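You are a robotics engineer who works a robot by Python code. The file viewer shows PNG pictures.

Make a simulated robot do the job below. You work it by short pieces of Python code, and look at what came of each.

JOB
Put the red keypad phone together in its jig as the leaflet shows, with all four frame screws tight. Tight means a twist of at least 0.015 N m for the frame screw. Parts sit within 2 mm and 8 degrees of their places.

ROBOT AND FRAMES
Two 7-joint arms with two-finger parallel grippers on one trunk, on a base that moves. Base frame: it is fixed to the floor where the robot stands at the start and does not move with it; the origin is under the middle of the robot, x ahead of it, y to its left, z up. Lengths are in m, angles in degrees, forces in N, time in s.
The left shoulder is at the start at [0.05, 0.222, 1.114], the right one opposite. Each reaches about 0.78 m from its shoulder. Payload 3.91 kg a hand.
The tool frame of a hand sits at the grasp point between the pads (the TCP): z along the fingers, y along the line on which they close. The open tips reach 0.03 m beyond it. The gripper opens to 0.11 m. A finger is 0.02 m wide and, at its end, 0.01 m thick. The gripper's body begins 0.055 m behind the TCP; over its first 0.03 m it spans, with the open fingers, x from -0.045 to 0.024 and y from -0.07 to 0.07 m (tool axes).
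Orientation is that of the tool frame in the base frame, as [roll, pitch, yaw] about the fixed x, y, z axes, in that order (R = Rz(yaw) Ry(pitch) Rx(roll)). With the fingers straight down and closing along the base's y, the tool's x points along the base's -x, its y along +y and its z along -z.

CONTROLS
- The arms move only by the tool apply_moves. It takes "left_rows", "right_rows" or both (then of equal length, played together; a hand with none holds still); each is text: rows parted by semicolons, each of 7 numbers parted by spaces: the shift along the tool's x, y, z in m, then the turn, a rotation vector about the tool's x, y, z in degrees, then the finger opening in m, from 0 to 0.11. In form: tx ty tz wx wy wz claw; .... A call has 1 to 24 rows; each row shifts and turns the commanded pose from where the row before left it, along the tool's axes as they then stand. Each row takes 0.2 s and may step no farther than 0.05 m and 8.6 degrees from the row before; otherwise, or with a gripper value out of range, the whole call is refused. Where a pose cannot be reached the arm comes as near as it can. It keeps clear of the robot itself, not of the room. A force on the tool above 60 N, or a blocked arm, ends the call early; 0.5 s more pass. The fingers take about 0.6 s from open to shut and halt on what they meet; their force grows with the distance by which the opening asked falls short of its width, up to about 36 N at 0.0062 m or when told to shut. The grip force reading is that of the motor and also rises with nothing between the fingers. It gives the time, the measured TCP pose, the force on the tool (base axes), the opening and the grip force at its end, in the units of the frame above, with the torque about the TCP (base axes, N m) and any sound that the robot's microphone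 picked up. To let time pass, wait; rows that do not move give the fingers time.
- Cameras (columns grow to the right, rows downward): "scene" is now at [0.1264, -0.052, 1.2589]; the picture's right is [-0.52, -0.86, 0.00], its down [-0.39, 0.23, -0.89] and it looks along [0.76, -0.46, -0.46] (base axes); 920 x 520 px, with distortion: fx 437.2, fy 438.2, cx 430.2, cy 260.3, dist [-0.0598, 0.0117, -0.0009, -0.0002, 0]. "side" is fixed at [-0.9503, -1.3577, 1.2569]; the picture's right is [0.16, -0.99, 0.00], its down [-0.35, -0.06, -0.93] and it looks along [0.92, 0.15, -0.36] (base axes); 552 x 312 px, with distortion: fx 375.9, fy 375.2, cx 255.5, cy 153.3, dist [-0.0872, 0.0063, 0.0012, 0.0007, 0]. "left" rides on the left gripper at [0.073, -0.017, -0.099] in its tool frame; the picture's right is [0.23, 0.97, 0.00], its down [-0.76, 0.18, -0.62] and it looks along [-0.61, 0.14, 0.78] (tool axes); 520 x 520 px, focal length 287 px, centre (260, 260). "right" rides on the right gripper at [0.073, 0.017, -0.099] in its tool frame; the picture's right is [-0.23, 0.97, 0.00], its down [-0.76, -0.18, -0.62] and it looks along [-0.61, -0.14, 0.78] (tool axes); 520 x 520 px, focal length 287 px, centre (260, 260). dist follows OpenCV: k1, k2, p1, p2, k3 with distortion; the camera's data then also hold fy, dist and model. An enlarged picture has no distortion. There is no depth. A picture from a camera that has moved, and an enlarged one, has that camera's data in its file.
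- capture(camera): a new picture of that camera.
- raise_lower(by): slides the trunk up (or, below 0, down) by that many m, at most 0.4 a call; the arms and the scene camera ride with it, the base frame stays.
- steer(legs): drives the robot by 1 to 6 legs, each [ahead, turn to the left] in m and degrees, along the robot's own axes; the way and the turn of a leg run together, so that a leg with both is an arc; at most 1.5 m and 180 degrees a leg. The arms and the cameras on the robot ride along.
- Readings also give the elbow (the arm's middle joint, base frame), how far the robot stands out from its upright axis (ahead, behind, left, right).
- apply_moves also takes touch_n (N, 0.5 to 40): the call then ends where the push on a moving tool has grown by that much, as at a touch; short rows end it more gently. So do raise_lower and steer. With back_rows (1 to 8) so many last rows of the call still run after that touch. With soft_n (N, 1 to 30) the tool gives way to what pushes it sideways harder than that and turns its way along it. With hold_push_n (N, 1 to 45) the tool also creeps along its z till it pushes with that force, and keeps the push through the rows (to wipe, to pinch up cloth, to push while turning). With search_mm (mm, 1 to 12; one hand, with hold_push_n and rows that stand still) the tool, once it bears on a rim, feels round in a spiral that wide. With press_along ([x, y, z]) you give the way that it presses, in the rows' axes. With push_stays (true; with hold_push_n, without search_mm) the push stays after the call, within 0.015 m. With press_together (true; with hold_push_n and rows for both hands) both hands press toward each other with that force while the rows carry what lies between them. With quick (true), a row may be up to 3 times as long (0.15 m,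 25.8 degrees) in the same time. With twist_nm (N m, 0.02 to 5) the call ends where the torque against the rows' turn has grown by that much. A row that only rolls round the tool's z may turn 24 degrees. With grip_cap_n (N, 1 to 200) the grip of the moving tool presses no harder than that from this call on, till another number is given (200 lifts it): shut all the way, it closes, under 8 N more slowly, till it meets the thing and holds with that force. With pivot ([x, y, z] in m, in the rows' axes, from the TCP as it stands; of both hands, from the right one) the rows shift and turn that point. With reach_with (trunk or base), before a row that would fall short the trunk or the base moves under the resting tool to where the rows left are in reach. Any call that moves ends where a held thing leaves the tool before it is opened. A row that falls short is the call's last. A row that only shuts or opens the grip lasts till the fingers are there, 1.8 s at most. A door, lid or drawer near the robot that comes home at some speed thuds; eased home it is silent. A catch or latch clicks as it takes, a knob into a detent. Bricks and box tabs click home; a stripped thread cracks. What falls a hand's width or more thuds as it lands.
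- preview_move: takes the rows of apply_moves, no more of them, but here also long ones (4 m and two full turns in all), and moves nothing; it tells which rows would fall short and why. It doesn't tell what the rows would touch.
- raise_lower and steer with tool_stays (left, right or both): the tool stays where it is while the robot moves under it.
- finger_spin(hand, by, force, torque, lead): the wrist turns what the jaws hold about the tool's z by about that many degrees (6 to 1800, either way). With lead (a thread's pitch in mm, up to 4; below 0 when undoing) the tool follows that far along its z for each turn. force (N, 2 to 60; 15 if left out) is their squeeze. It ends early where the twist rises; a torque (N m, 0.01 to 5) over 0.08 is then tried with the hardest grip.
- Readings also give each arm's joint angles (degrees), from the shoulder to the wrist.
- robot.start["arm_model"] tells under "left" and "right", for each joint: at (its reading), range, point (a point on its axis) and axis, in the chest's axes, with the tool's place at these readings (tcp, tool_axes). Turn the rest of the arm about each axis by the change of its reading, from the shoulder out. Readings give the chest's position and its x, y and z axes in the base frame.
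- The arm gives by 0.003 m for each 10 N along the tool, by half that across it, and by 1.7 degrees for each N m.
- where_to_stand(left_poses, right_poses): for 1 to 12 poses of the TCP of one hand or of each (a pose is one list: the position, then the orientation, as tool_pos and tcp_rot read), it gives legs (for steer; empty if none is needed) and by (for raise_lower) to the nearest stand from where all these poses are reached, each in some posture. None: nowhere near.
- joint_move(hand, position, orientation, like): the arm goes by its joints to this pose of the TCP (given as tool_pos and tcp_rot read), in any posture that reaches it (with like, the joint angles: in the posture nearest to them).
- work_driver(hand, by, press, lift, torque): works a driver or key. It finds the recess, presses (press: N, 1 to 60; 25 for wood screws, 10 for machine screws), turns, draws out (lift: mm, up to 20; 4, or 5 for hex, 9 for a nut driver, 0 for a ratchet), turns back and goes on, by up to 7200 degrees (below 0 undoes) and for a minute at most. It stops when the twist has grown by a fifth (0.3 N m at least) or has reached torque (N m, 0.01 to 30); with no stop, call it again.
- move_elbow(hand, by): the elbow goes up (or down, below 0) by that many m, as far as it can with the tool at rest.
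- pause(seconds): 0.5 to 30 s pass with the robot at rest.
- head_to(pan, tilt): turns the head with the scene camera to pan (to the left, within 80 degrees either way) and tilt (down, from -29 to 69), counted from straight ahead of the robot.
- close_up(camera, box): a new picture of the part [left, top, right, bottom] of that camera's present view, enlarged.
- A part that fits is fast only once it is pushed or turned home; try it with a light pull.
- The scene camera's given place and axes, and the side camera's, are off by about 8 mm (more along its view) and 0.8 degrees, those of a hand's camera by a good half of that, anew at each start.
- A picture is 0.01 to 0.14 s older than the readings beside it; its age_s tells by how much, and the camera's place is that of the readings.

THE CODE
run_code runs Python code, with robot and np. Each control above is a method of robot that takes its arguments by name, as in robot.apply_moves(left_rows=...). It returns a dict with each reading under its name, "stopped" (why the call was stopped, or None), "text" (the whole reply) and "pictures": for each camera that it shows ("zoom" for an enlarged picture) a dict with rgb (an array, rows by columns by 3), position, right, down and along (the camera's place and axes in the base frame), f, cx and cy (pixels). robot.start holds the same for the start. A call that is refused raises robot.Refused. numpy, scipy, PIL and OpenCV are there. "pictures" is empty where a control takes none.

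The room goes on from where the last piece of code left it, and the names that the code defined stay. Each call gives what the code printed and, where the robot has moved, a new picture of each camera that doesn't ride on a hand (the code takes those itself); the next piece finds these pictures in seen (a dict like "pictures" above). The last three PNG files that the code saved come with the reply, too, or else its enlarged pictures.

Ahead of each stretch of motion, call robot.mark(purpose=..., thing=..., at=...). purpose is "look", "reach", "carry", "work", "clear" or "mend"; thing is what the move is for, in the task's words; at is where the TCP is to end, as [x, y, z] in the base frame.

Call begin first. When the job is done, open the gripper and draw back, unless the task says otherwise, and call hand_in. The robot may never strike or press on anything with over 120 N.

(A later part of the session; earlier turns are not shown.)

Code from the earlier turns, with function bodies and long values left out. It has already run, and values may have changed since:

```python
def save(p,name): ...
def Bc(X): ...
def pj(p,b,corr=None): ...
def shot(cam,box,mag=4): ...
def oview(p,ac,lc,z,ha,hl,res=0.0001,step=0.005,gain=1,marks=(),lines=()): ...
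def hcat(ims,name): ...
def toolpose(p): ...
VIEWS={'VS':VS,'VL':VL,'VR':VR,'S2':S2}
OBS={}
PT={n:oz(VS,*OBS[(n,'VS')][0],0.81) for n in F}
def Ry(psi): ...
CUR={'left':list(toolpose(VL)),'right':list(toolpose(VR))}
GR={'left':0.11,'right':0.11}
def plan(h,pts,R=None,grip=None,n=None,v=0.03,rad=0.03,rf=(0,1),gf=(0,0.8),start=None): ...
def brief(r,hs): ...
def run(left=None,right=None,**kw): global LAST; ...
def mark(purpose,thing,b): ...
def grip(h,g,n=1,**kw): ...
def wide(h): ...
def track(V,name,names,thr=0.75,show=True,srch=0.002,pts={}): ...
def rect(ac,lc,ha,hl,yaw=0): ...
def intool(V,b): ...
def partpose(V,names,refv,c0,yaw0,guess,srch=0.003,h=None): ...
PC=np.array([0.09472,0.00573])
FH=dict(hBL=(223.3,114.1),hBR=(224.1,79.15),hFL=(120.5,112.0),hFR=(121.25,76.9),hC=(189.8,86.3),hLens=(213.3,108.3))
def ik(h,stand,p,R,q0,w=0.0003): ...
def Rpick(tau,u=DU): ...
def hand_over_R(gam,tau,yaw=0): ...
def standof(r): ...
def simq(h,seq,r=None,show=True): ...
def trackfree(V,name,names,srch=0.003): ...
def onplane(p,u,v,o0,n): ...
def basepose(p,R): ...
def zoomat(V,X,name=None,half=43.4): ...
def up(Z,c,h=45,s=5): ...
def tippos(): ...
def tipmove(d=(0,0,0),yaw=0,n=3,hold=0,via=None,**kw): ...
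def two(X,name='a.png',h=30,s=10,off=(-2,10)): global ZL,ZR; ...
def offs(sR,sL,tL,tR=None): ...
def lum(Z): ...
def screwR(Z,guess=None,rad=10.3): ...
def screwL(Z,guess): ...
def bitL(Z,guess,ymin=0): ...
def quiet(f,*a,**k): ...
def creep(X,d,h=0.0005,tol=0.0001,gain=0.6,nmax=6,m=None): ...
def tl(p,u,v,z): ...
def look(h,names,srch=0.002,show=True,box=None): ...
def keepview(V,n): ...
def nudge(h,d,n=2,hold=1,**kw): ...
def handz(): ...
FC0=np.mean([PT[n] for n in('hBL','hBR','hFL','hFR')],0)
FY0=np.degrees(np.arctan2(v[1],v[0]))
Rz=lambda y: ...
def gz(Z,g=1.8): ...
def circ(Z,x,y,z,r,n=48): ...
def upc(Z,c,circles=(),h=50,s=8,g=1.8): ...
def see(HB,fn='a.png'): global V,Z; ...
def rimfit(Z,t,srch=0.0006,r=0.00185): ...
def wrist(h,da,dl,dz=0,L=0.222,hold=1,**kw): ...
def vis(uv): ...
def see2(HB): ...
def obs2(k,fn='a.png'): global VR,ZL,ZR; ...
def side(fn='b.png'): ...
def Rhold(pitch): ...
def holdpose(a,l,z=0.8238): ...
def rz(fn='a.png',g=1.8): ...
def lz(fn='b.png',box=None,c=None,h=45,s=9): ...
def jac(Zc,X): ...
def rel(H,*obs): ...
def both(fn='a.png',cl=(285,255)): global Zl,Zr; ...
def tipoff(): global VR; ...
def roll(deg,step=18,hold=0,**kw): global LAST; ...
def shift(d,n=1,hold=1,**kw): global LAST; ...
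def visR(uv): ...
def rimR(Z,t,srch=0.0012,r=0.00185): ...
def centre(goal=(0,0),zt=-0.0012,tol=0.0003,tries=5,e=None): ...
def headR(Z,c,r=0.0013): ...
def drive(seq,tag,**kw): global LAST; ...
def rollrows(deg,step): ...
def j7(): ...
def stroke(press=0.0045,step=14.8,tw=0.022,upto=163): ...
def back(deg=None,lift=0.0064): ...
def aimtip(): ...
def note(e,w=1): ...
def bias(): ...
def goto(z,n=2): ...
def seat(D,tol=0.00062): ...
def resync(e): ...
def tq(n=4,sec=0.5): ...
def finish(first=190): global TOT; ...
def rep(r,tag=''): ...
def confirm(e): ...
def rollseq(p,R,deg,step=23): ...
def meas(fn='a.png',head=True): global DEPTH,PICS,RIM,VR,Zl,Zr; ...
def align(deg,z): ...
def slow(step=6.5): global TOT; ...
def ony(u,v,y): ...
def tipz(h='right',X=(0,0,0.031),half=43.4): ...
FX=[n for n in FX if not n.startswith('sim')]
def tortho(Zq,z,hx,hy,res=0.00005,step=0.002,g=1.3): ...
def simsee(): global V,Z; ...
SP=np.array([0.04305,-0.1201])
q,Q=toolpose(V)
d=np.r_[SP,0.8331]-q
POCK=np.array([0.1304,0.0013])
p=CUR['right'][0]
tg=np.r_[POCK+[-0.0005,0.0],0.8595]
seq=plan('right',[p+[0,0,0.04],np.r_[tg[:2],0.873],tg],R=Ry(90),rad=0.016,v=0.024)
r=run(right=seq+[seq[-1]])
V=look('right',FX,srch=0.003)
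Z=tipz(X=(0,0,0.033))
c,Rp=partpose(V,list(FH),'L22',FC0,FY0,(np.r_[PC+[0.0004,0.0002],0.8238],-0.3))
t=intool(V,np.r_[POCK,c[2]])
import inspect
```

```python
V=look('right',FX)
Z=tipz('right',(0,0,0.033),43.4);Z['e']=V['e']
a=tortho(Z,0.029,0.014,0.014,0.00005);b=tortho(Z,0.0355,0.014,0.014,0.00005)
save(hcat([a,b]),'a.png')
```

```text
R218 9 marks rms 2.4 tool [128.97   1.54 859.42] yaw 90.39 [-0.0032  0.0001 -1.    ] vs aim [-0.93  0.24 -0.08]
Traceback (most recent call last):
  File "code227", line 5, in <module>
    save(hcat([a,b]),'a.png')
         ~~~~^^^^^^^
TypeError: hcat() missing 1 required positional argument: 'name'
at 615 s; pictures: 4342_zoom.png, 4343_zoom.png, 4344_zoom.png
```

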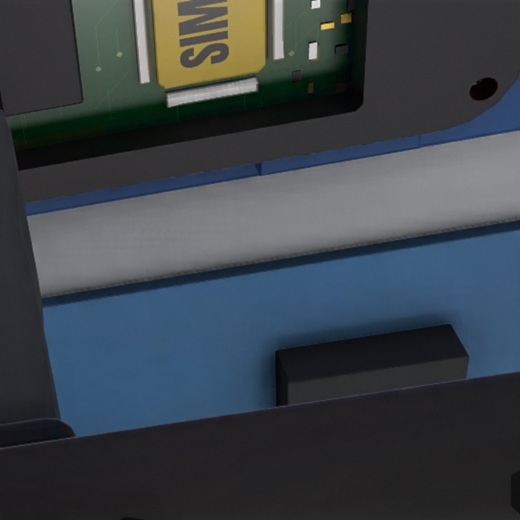

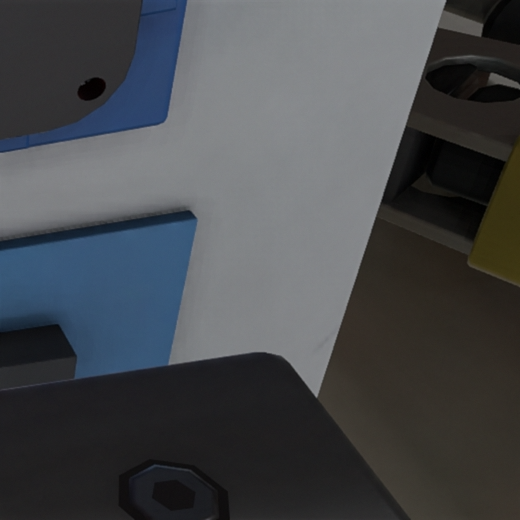

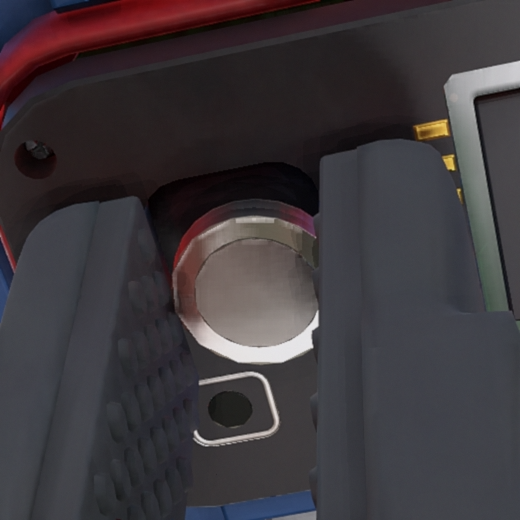

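```python
hcat([a,b],'a.png')
```

```text
at 615 s; pictures: a.png
```

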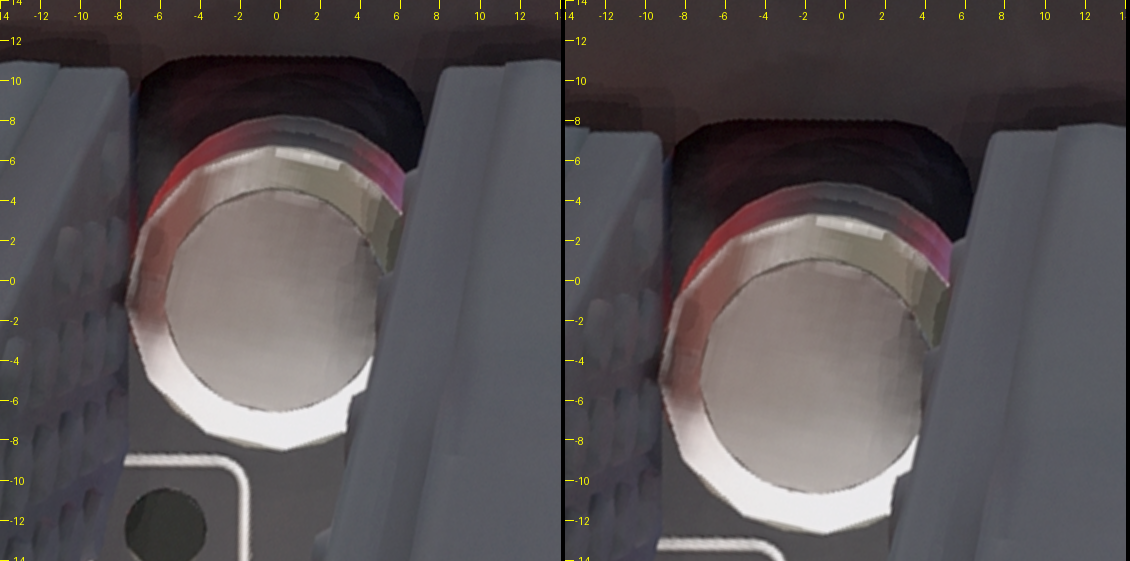

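```python
tg=np.array([0.1303,0.0005,0.8565])
mark('carry','speaker',tg)
r=nudge('right',tg-CUR['right'][0],n=2,hold=1)
def spk():
    global V,Z
    V=look('right',FX)
    Z=tipz('right',(0,0,0.033),43.4);Z['e']=V['e']
    q,Q=toolpose(V);zf=q[2]-0.8238
    print('frame top at tool z',zf, 'pocket in tool',(Q.T@(np.r_[POCK[:2],0.8238]-q)*1000).round(2))
    hcat([tortho(Z,0.029,0.014,0.014,0.00005),tortho(Z,zf,0.014,0.014,0.00005)],'a.png')
spk()
```

```text
right t 616.0 pos [130.7  -0.8 857.8] yaw 90.4 z [-0.     0.002 -1.   ] F [0.2, 0.0, -0.4]  w 0.0145 gf 6.9
stopped None ["right joints allow a turn about the tool's z of: [210.0, -130.0]"] [0.4404, -0.1891, -21.7] [0.4378, -0.1855, 1.1142]
R219 9 marks rms 2.7 tool [130.48   0.34 856.17] yaw 90.42 [-0.0041  0.0035 -1.    ] vs aim [ 0.18 -0.16 -0.33]
frame top at tool z 0.032374759739778436 pocket in tool [-0.85 -0.06 32.38]
at 616 s; pictures: scene, side, a.png
```

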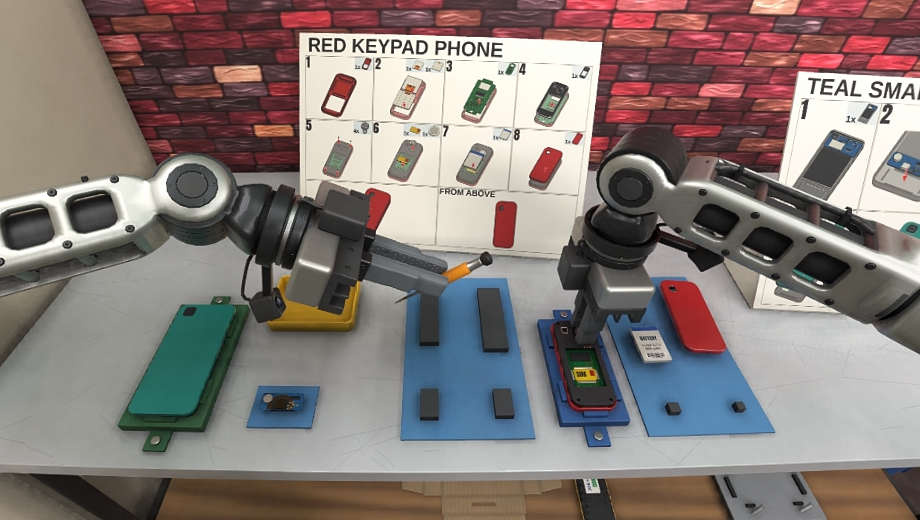

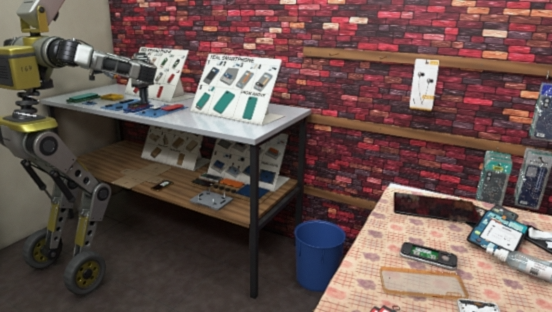

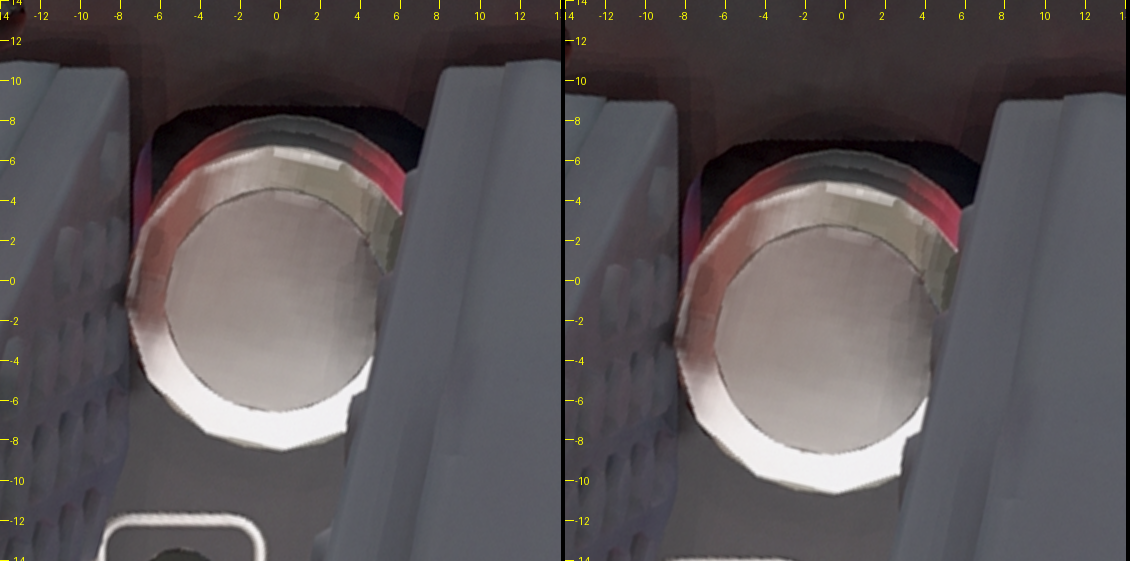

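```python
mark('clear','speaker',CUR['right'][0])
r=grip('right',0.022,n=1)
spk()
```

```text
right t 616.6 pos [130.6  -0.9 857.7] yaw 90.4 z [-0.     0.002 -1.   ] F [-0.1, -0.7, -1.2] [0.22, -0.76, -0.01] w 0.0223 gf 0.0
stopped None ["right joints allow a turn about the tool's z of: [210.0, -130.0]"] [0.4404, -0.1891, -21.7] [0.4378, -0.1855, 1.1142]
R220 9 marks rms 2.7 tool [130.43   0.21 856.08] yaw 90.42 [-0.0042  0.0034 -1.    ] vs aim [ 0.13 -0.29 -0.42]
frame top at tool z 0.03228022684268328 pocket in tool [-0.98 -0.11 32.28]
at 617 s; pictures: scene, side, a.png
```

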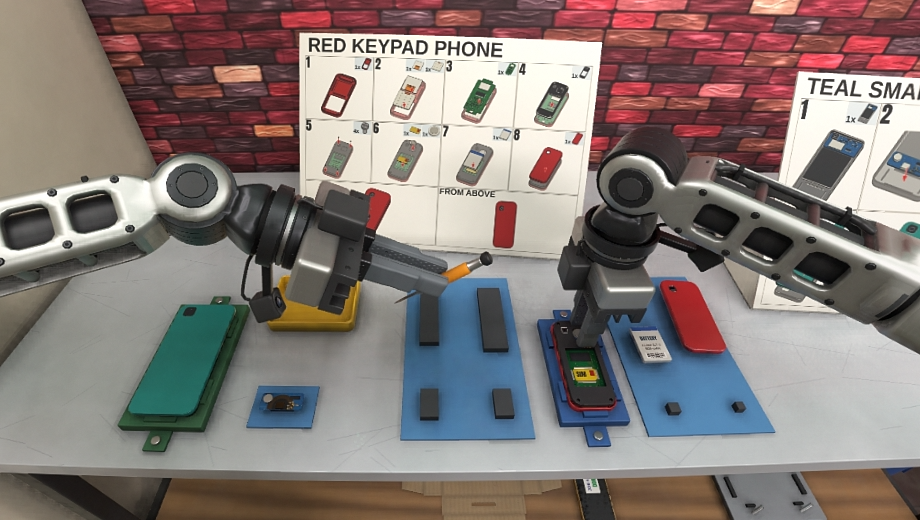

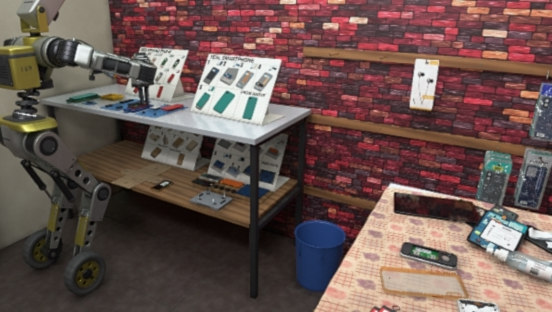

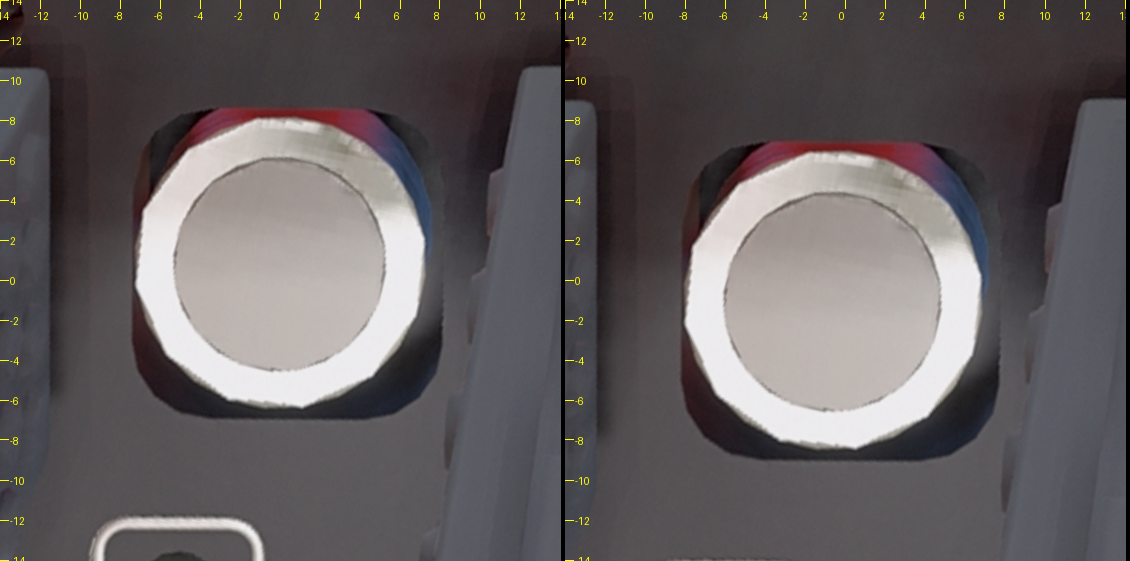

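```python
print(list(VIEWS))
for k in ('battxt','batbar'):print(k,PT[k],[n for (m,n) in OBS if m==k])
def vis(Vv,X):
    uv=pj(Vv,np.array(X));h_,w_=Vv['rgb'].shape[:2];return 0<uv[0]<w_ and 0<uv[1]<h_
for n,Vv in VIEWS.items():
    try:print(n,Vv['rgb'].shape,vis(Vv,(0.122,-0.085,0.8165)),vis(Vv,(0.22,-0.16,0.818)),vis(Vv,(0.11,-0.16,0.818)))
    except Exception as e:print(n,e)
z1=robot.close_up(camera='scene',box=[365,120,525,200])['pictures']['zoom'];save(z1,'a.png')
z2=robot.close_up(camera='scene',box=[440,120,600,260])['pictures']['zoom'];save(z2,'b.png')
```

```text
['VS', 'VL', 'VR', 'S2', 'L1', 'L2', 'L4', 'L8', 'L9', 'L11', 'L14', 'L16', 'L18', 'L21', 'L22', 'L24', 'L29', 'VS2', 'VS3', 'L30', 'R1', 'VS4', 'L31', 'R2', 'VS5', 'L32', 'R3', 'VS6', 'L33', 'R4', 'L34', 'VS7']
battxt [ 0.1283 -0.0846  0.816 ] ['VS', 'VL', 'VR', 'S2', 'L4', 'L8', 'L11', 'L16', 'L18', 'L21', 'L24', 'L29', 'VS2', 'VS3', 'L30', 'R1', 'VS4', 'L31', 'VS5', 'L32', 'VS6', 'L34', 'VS7']
batbar [ 0.1036 -0.0851  0.8161] ['VS', 'VL', 'VR', 'S2', 'L4', 'L8', 'L11', 'L16', 'L18', 'L21', 'L24', 'L29', 'VS2', 'VS3', 'L30', 'R1', 'VS4', 'L31', 'VS5', 'L32', 'VS6', 'VS7']
VS (911, 1979, 3) True True True
VL (1049, 1700, 3) True True True
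VR (850, 750, 3) True True True
S2 (518, 920, 3) True True True
L1 (1120, 1920, 3) False False False
L2 (1120, 1920, 3) False False False
L4 (1320, 2080, 3) True False False
L8 (1320, 2080, 3) True False False
L9 (1320, 2080, 3) False False False
L11 (1320, 2080, 3) True False False
L14 (1320, 2080, 3) False False False
L16 (1320, 2080, 3) True False False
L18 (1320, 2080, 3) True False False
L21 (1320, 2080, 3) True False False
L22 (1320, 2080, 3) False False False
L24 (1320, 2080, 3) True False False
L29 (1320, 2080, 3) True False False
VS2 (1191, 1554, 3) True True True
VS3 (1148, 2078, 3) True True True
L30 (1320, 2080, 3) True True True
R1 (1320, 2080, 3) True False False
VS4 (1148, 2078, 3) True True True
L31 (1320, 2080, 3) True True True
R2 (1320, 2080, 3) False False False
VS5 (1148, 2078, 3) True True True
L32 (1320, 2080, 3) True True True
R3 (1320, 2080, 3) False False False
VS6 (1148, 2078, 3) True True True
L33 (1320, 2080, 3) True True True
R4 (1320, 2080, 3) True True True
L34 (1320, 2080, 3) True True True
VS7 (1053, 1317, 3) True True True
at 617 s; pictures: a.png, b.png
```

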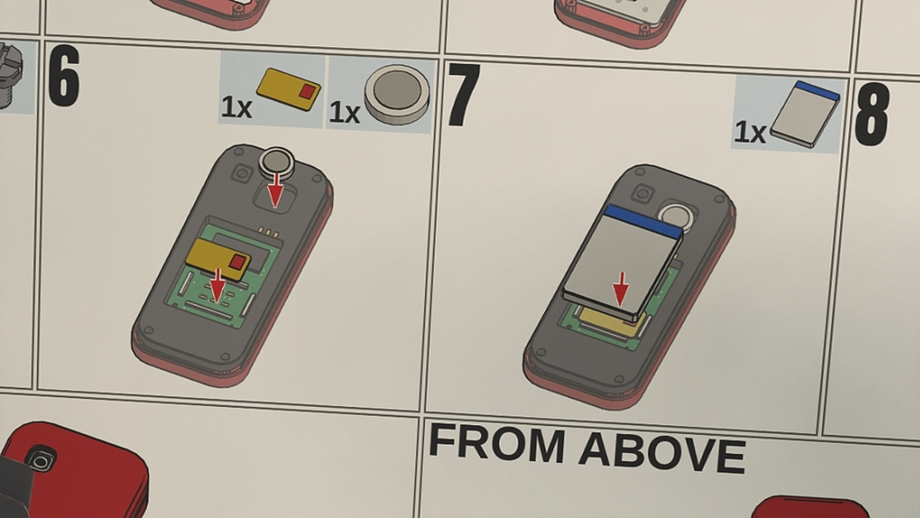

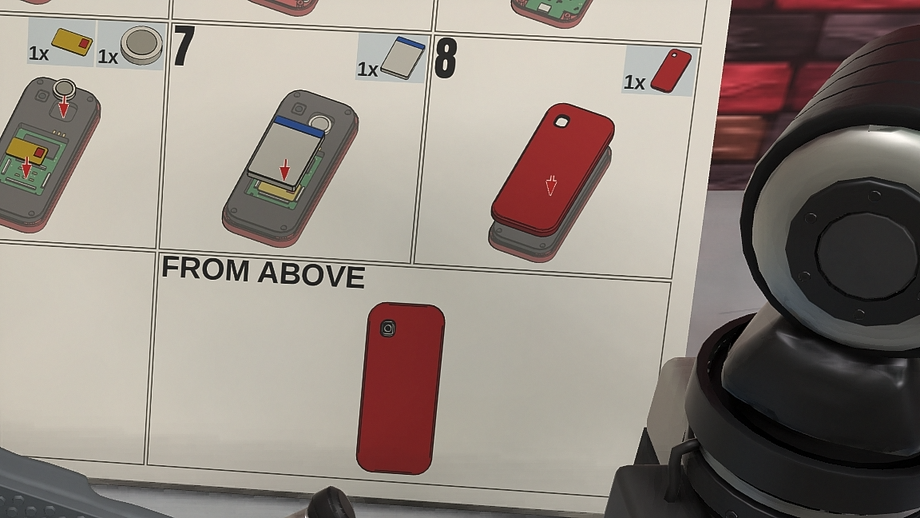

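```python
ims=[oview(VIEWS[n],0.122,-0.085,0.816,0.032,0.024,res=0.00013,step=0.005,gain=1.1,lines=[rect(0.122,-0.085,0.025,0.017,1)]) for n in ('R1','L30','L32','VS7')]
hcat(ims,'a.png')
for n in ('R1','L30','L32','VS7','L29','R4','L34'):
    Vv=VIEWS[n];print(n,{k:(np.round(v,3) if k!='rgb' and not isinstance(v,dict) else None) for k,v in Vv.items() if k in('position','p','e','pos')})
print(list(VIEWS['R1']))
```

```text
R1 {'position': array([ 0.656, -0.568,  1.081]), 'e': array([ 0.   , -0.001, -0.   , -0.   ,  0.   , -0.001])}
L30 {'position': array([ 0.823, -0.298,  0.937]), 'e': array([ 0.,  0., -0.,  0., -0.,  0.])}
L32 {'position': array([ 0.824, -0.299,  0.935]), 'e': array([-0.   , -0.   , -0.001, -0.002,  0.001,  0.   ])}
VS7 {'position': array([ 0.49 , -0.307,  1.239]), 'e': array([ 0.001,  0.001, -0.001, -0.   , -0.001,  0.001])}
L29 {'position': array([ 0.696, -0.484,  0.95 ]), 'e': array([ 0.   , -0.001,  0.001, -0.001, -0.001,  0.   ])}
R4 {'position': array([ 0.801, -0.563,  1.024]), 'e': array([ 0.   ,  0.001,  0.   , -0.   , -0.001,  0.   ])}
L34 {'position': array([ 0.852, -0.575,  0.946]), 'e': array([-0.   ,  0.   , -0.   ,  0.   ,  0.001,  0.001])}
['position', 'right', 'down', 'along', 'rgb', 'f', 'cx', 'cy', 'cam', 'spread', 'e', '_R']
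at 617 s; pictures: a.png
```

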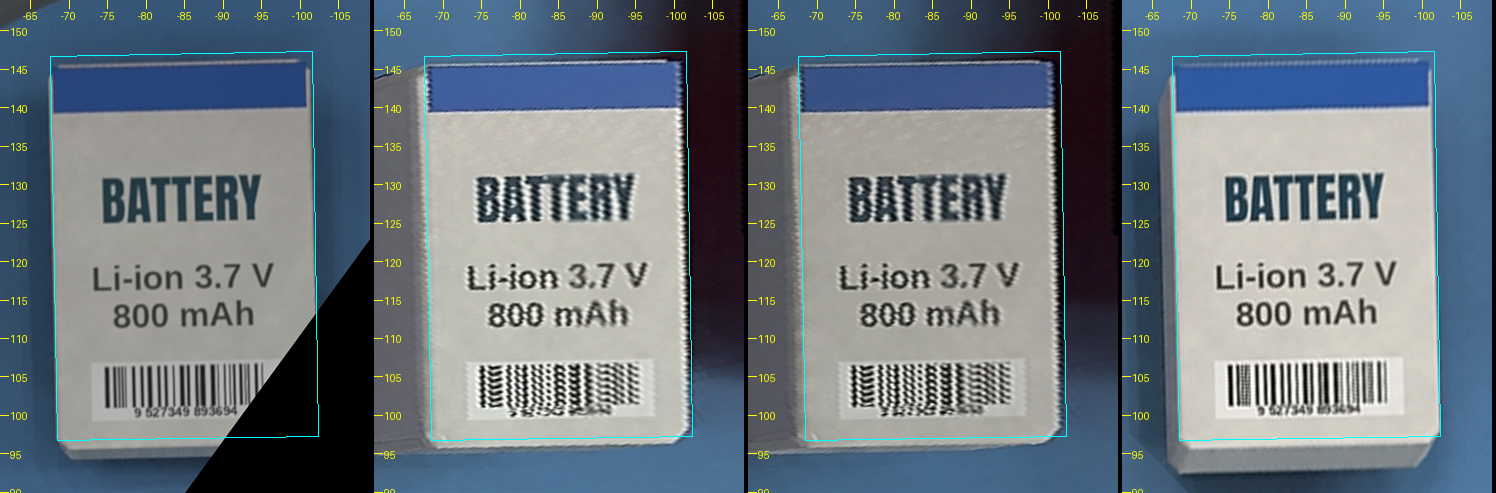

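```python
BAT=np.array([0.1212,-0.0847,0.816])
tg=np.array([0.1210,-0.0847,0.8445])
mark('reach','battery',tg)
seq=plan('right',[(0.129,-0.002,0.878),(0.121,-0.0847,0.878),tg],R=Ry(90.6),grip=0.060,v=0.018,rad=0.02,gf=(0.15,0.6))
print(len(seq));print(np.array([s[0] for s in seq]).round(4))
r=run(right=seq+[seq[-1]])
V=look('right',FX)
q,Q=toolpose(V);print('battery in tool',(Q.T@(BAT-q)*1000).round(2))
save(V,'b.png')
def bz(half=75,X=(0,0,0.029)):
    Zq=tipz('right',X,half);Zq['e']=V['e'];return Zq
Z=bz()
hcat([tortho(Z,q[2]-0.816,0.022,0.034,0.00008)],'a.png')
```

```text
9
[[ 0.1297 -0.0006  0.8656]
 [ 0.1286 -0.0073  0.8756]
 [ 0.127  -0.0224  0.878 ]
 [ 0.1254 -0.0394  0.878 ]
 [ 0.1237 -0.0569  0.878 ]
 [ 0.1221 -0.0737  0.8769]
 [ 0.1211 -0.0841  0.8665]
 [ 0.121  -0.0847  0.8537]
 [ 0.121  -0.0847  0.8445]]
right t 618.8 pos [123.1 -85.3 844.2] yaw 90.9 z [ 0.002 -0.005 -1.   ] F [0.3, 0.0, -0.2]  w 0.0601 gf 0.0
stopped None ["right joints allow a turn about the tool's z of: [230.0, -120.0]"] [0.4404, -0.1891, -21.7] [0.4378, -0.1855, 1.1142]
R221 4 marks rms 2.5 tool [121.01 -86.33 845.03] yaw 90.84 [ 0.0006 -0.0025 -1.    ] vs aim [ 0.01 -1.63  0.53]
battery in tool [-1.7  -0.19 29.03]
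at 619 s; pictures: scene, side, a.png
```

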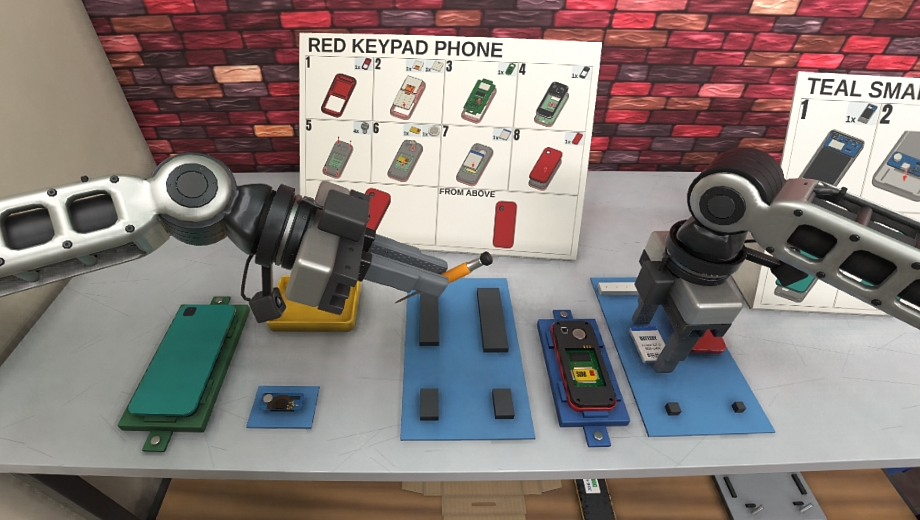

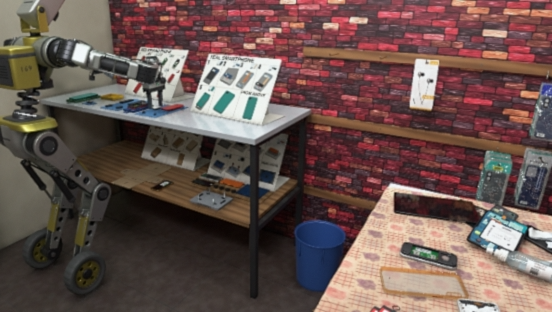

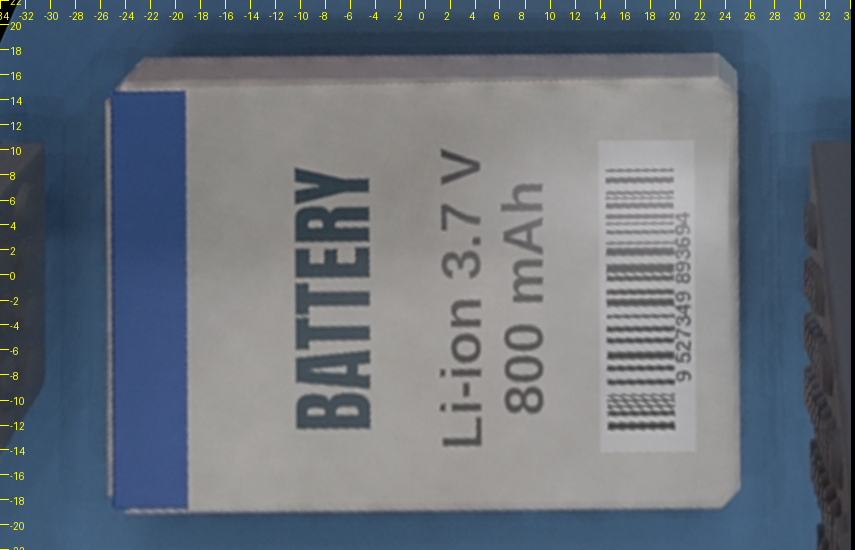

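```python
mark('reach','battery',CUR['right'][0])
r=grip('right',0.0,n=1,grip_cap_n=10)
V=look('right',FX)
q,Q=toolpose(V);print('battery in tool',(Q.T@(BAT-q)*1000).round(2))
Z=bz()
hcat([tortho(Z,q[2]-0.816,0.022,0.034,0.00008)],'a.png')
z1=robot.close_up(camera='scene',box=[540,310,640,420])['pictures']['zoom'];save(gz(z1,1.3),'b.png')
```

```text
right t 620.0 pos [122.1 -85.  846.3] yaw 90.9 z [ 0.002 -0.005 -1.   ] F [1.2, -0.9, 0.0] [-0.04, -0.06, 0.06] w 0.0494 gf 9.8
stopped None ["right joints allow a turn about the tool's z of: [230.0, -120.0]"] [0.4404, -0.1891, -21.7] [0.4378, -0.1855, 1.1142]
R222 4 marks rms 0.8 tool [121.37 -85.13 843.52] yaw 90.79 [-0.0012 -0.0042 -1.    ] vs aim [ 0.37 -0.43 -0.98]
battery in tool [-0.54  0.13 27.52]
at 620 s; pictures: scene, side, a.png, b.png
```

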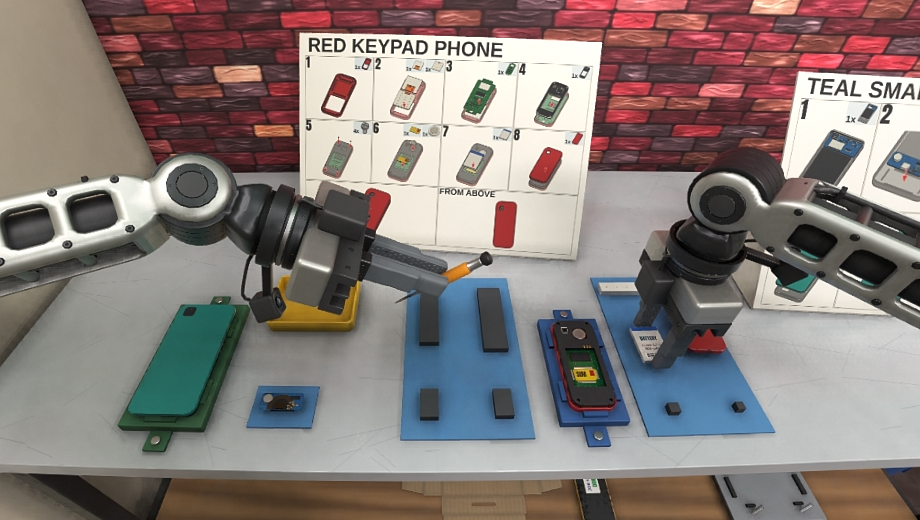

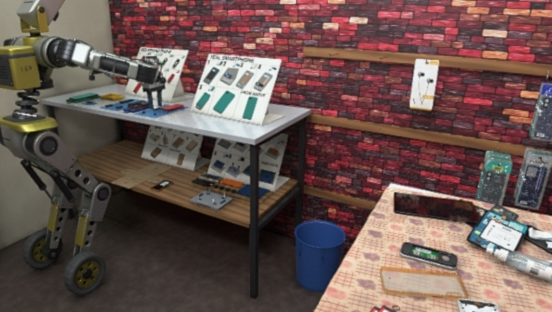

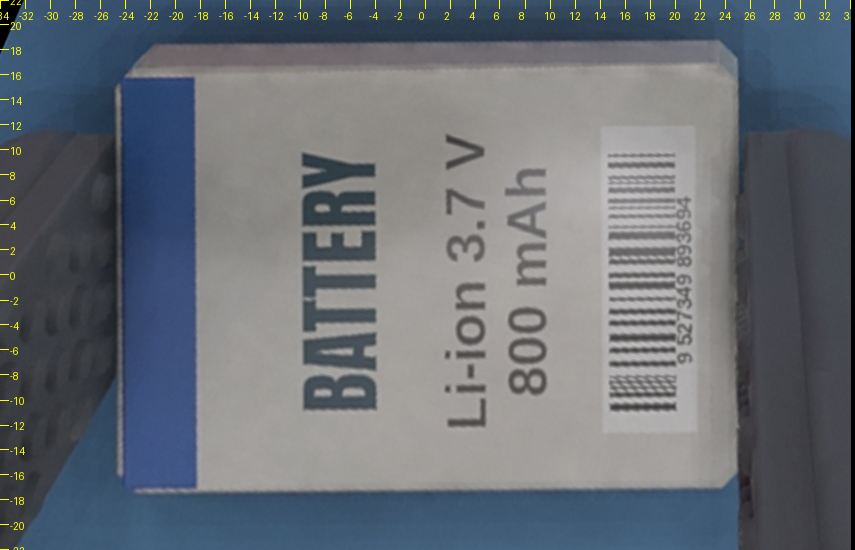

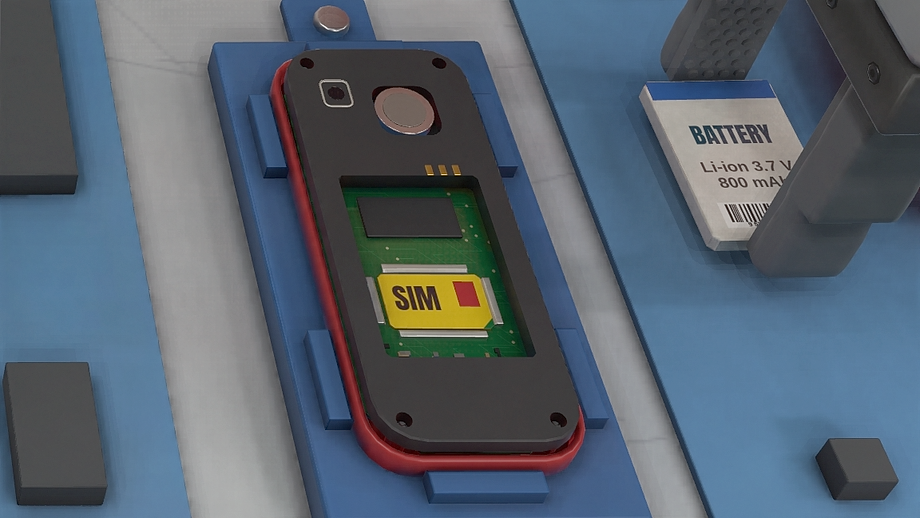

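```python
z1=robot.close_up(camera='scene',box=[560,322,600,345])['pictures']['zoom'];save(gz(z1,1.3),'a.png')
z2=zoomat(V,np.array([0.1304,0.0013,0.8238]))
save(gz(z2,1.3),'b.png')
```

```text
at 620 s; pictures: a.png, b.png
```

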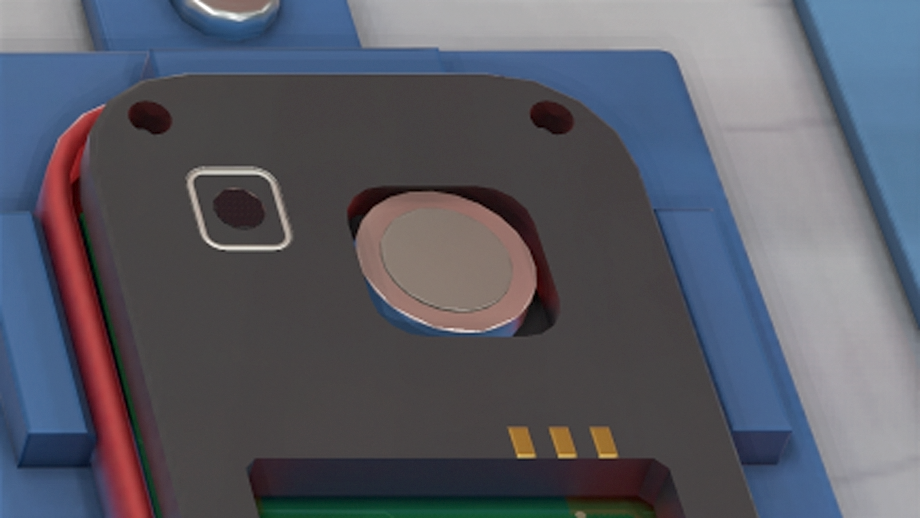

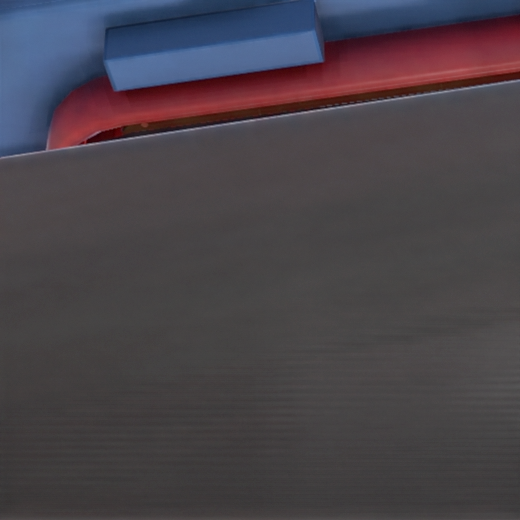

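```python
VS8=shot('scene',[530,270,780,440],6);VS8['e']=VIEWS['VS7']['e'].copy()
track(VS8,'VS8',FX,srch=0.003,show=True)
th_=np.linspace(0,2*np.pi,60)
hcat([oview(VS8,0.1304,0.0013,0.8238,0.013,0.013,res=0.00005,step=0.002,gain=1.3),oview(VS8,0.0946,0.0066,0.8238,0.065,0.032,res=0.00016,step=0.01,gain=1.3)],'a.png')
print(Bc(VS8['position']))
```

```text
Traceback (most recent call last):
  File "code236", line 3, in <module>
    track(VS8,'VS8',FX,srch=0.003,show=True)
    ~~~~~^^^^^^^^^^^^^^^^^^^^^^^^^^^^^^^^^^^
  File "code25", line 6, in track
    h=V['cam'];p,R=CUR[h]
                   ~~~^^^
KeyError: 'scene'
at 620 s; pictures: 4425_zoom.png, 4426_zoom.png, 4427_zoom.png
```

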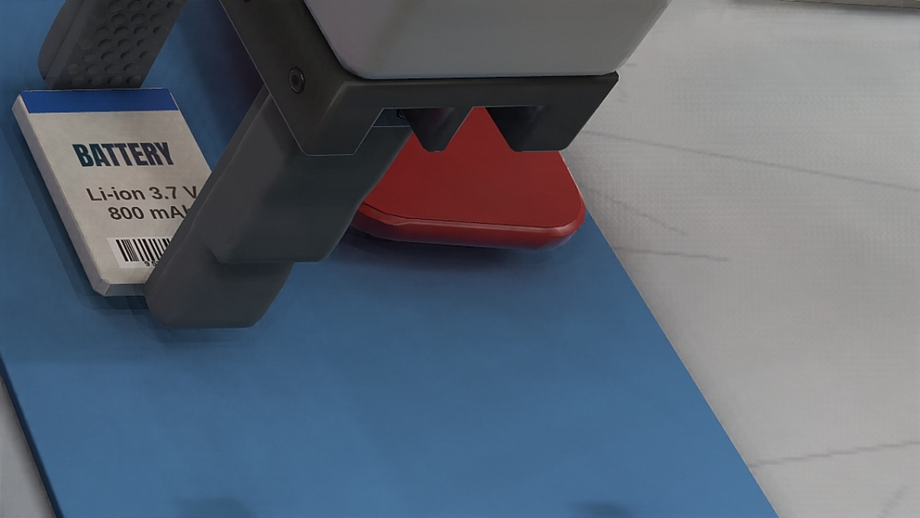

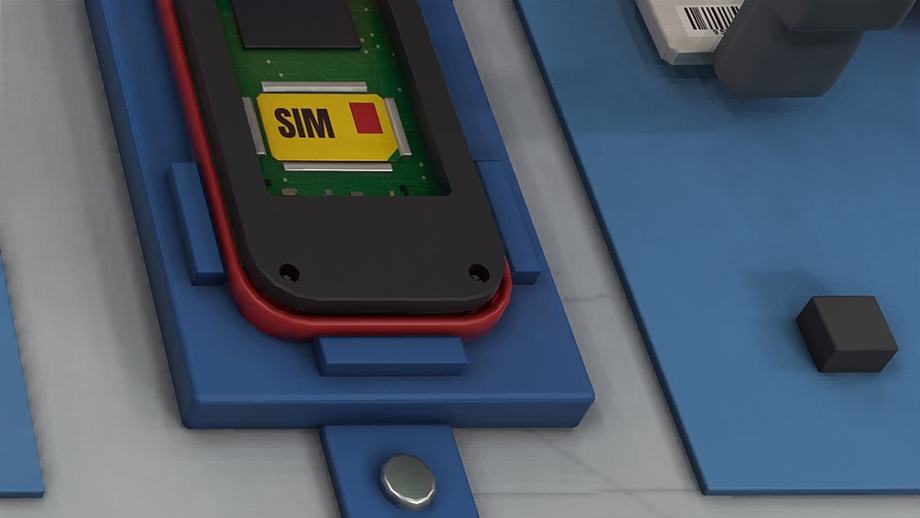

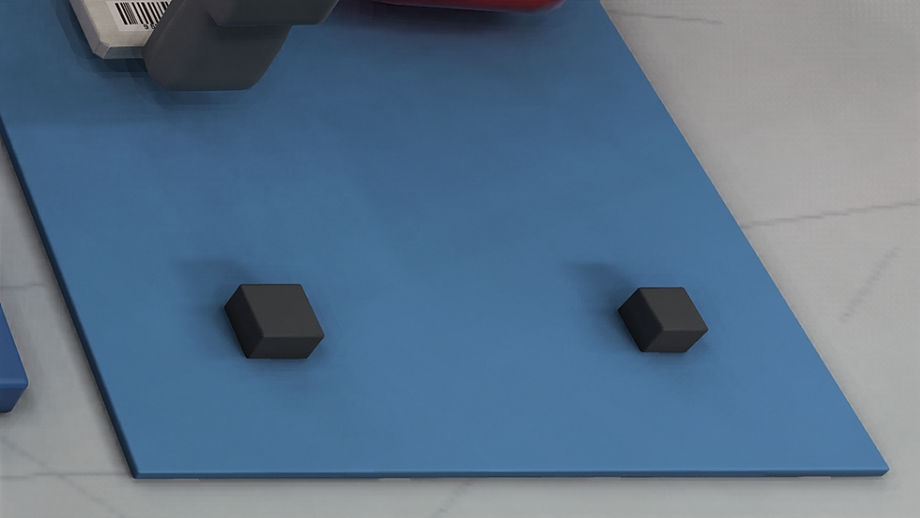

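```python
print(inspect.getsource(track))
VIEWS.pop('VS8',None)
hcat([oview(VS8,0.1304,0.0013,0.8238,0.013,0.013,res=0.00005,step=0.002,gain=1.3),oview(VS8,0.0946,0.0066,0.8238,0.065,0.032,res=0.00016,step=0.01,gain=1.3)],'a.png')
print(Bc(VS8['position']))
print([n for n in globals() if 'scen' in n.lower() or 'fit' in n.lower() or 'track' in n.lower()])
```

```text
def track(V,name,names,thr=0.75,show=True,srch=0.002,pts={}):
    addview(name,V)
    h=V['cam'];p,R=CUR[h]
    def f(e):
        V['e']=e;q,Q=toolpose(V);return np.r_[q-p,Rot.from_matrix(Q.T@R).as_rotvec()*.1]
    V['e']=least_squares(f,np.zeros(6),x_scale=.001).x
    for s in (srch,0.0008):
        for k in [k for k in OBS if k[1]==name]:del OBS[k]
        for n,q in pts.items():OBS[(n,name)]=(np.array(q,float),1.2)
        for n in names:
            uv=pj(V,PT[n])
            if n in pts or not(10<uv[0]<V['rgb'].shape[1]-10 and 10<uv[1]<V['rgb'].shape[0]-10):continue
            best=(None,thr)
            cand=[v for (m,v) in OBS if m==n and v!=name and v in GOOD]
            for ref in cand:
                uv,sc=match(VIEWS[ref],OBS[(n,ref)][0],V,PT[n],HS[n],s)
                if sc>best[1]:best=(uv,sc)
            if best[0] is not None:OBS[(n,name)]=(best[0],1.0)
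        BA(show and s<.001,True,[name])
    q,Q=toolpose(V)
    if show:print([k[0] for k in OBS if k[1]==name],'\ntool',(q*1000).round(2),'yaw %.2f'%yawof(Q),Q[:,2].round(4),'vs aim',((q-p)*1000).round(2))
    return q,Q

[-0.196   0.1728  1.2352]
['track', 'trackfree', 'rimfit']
at 620 s; pictures: a.png
```

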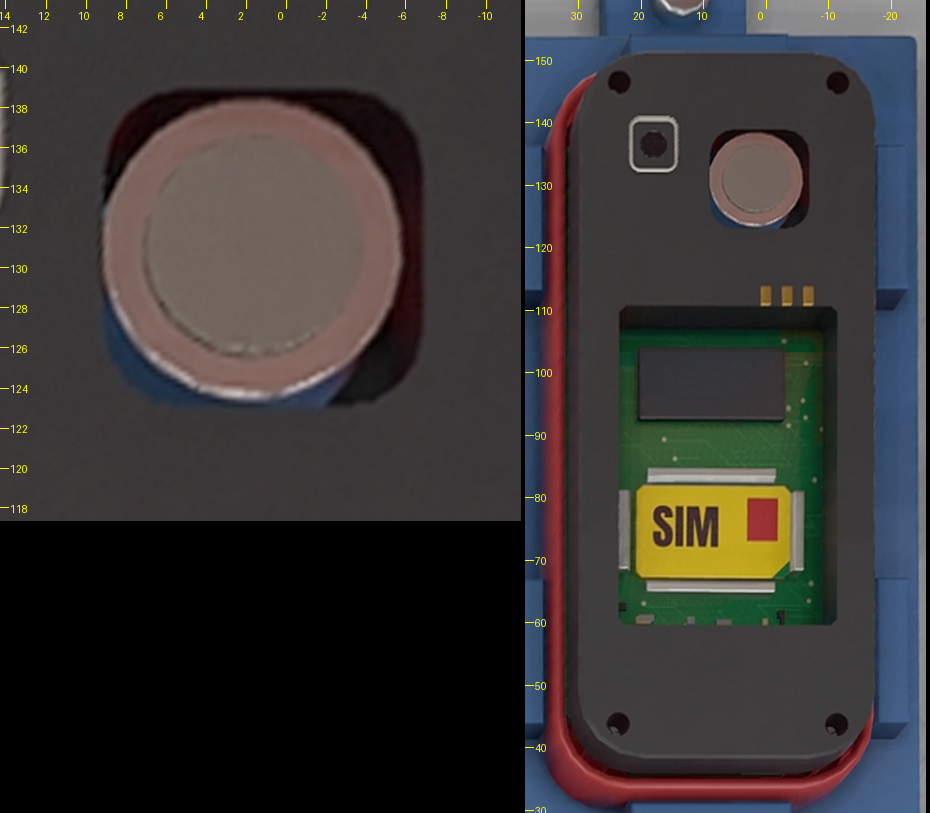

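```python
FX=[n for n in FX if n not in('battxt','batbar')]
tg=np.array([0.0847,0.0064,0.8610])
mark('carry','battery',tg)
c=CUR['right'][0]
seq=plan('right',[(c[0],c[1],0.877),(0.0847,0.0064,0.877),tg],R=Ry(89.0),v=0.014,rad=0.018)
print(len(seq));print(np.array([s[0] for s in seq]).round(4))
r=run(right=seq+[seq[-1]])
def bat(zb=0.028):
    global V,Z,q,Q
    V=look('right',FX)
    q,Q=toolpose(V);zf=q[2]-0.8238
    print('frame top at tool z',zf,'well in tool',(Q.T@(np.array([0.0848,0.0065,0.8238])-q)*1000).round(2))
    Z=bz(80,(0,0,0.031))
    hcat([tortho(Z,zb,0.024,0.032,0.00007)],'a.png');hcat([tortho(Z,zf,0.024,0.032,0.00007)],'b.png')
bat()
```

```text
11
[[ 0.121  -0.0847  0.8523]
 [ 0.121  -0.0846  0.8628]
 [ 0.119  -0.0796  0.8737]
 [ 0.1139 -0.067   0.877 ]
 [ 0.1084 -0.053   0.877 ]
 [ 0.1027 -0.0386  0.877 ]
 [ 0.0971 -0.0246  0.877 ]
 [ 0.0918 -0.0114  0.877 ]
 [ 0.0872  0.0002  0.8757]
 [ 0.0847  0.0064  0.8688]
 [ 0.0847  0.0064  0.861 ]]
right t 622.6 pos [ 85.5   5.2 862. ] yaw 89.5 z [ 0.002  0.003 -1.   ] F [0.2, 0.5, -1.1]  w 0.0494 gf 10.4
stopped None ["right joints allow a turn about the tool's z of: [200.0, -140.0]"] [0.4404, -0.1891, -21.7] [0.4382, -0.1846, 1.1139]
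R223 8 marks rms 1.7 tool [ 84.1    5.78 861.33] yaw 89.33 [-0.0011  0.0021 -1.    ] vs aim [-0.6  -0.62  0.33]
frame top at tool z 0.03752918790329529 well in tool [-0.65 -0.73 37.53]
at 623 s; pictures: scene, side, a.png, b.png
```

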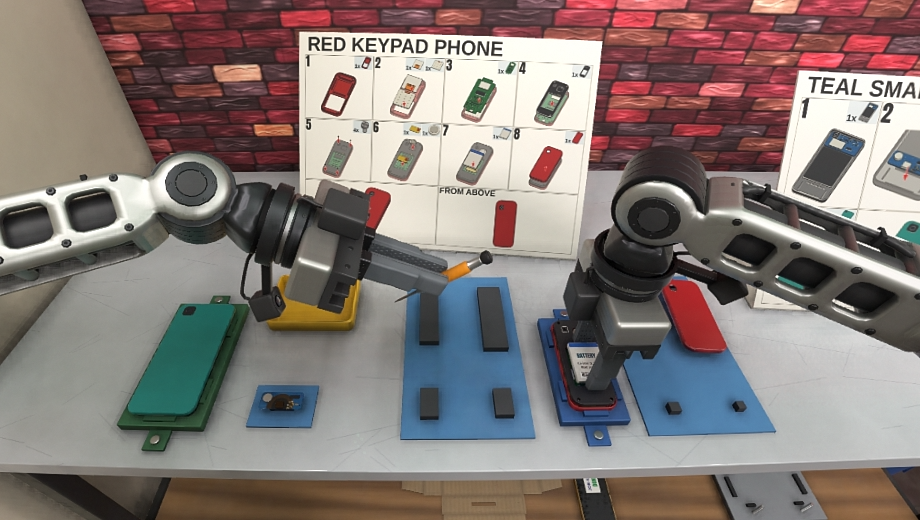

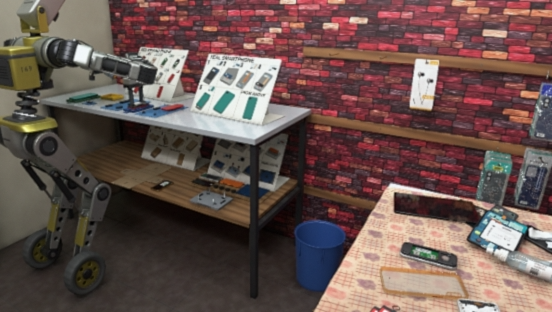

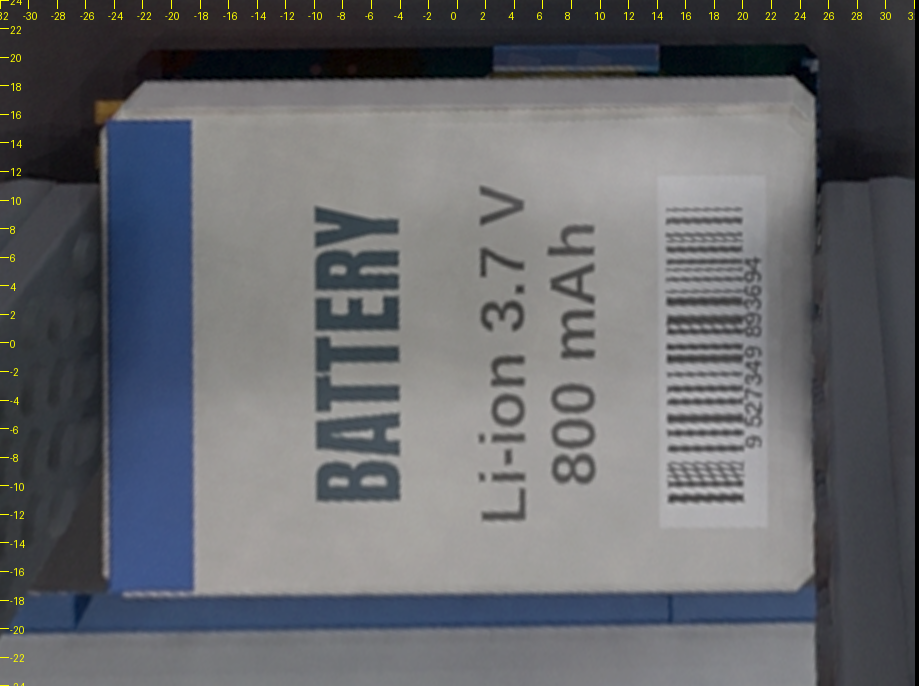

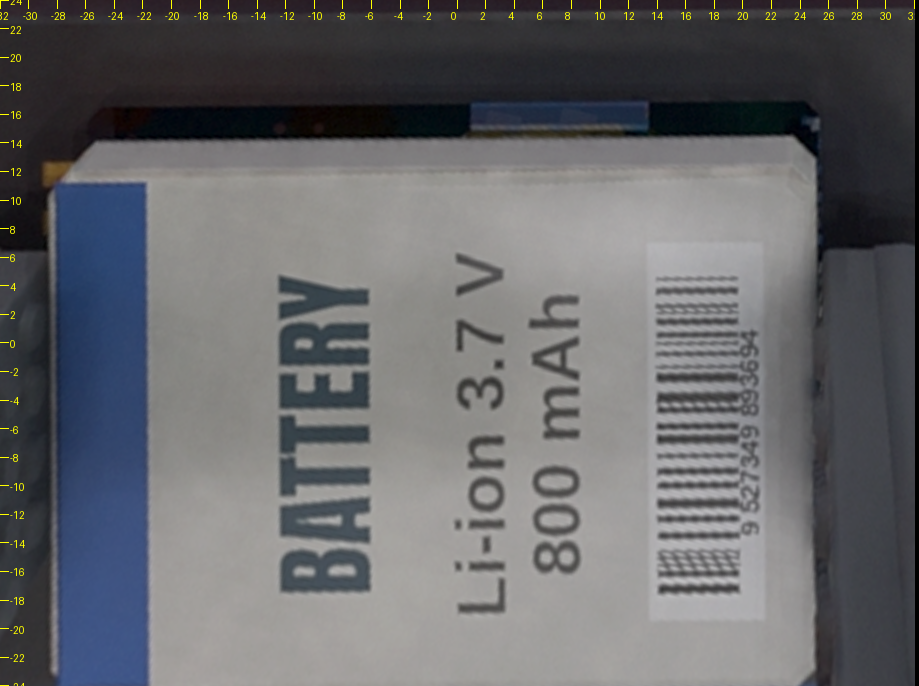

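```python
tg=np.array([0.0846,0.0061,0.8555])
mark('carry','battery',tg)
r=nudge('right',tg-CUR['right'][0],n=3,hold=2)
bat()
```

```text
right t 623.7 pos [ 85.2   4.3 857.7] yaw 89.3 z [ 0.002  0.003 -1.   ] F [-0.9, -0.2, 2.2] [-0.07, 0.1, 2.31] w 0.0494 gf 9.9
stopped None ["right joints allow a turn about the tool's z of: [210.0, -140.0]"] [0.4404, -0.1891, -21.7] [0.4381, -0.1845, 1.1139]
R224 8 marks rms 2.0 tool [ 84.43   4.93 856.87] yaw 89.28 [-0.0009  0.001  -1.    ] vs aim [-0.17 -1.17  1.37]
frame top at tool z 0.033067948156766724 well in tool [-1.54 -0.38 33.07]
at 624 s; pictures: scene, side, a.png, b.png
```

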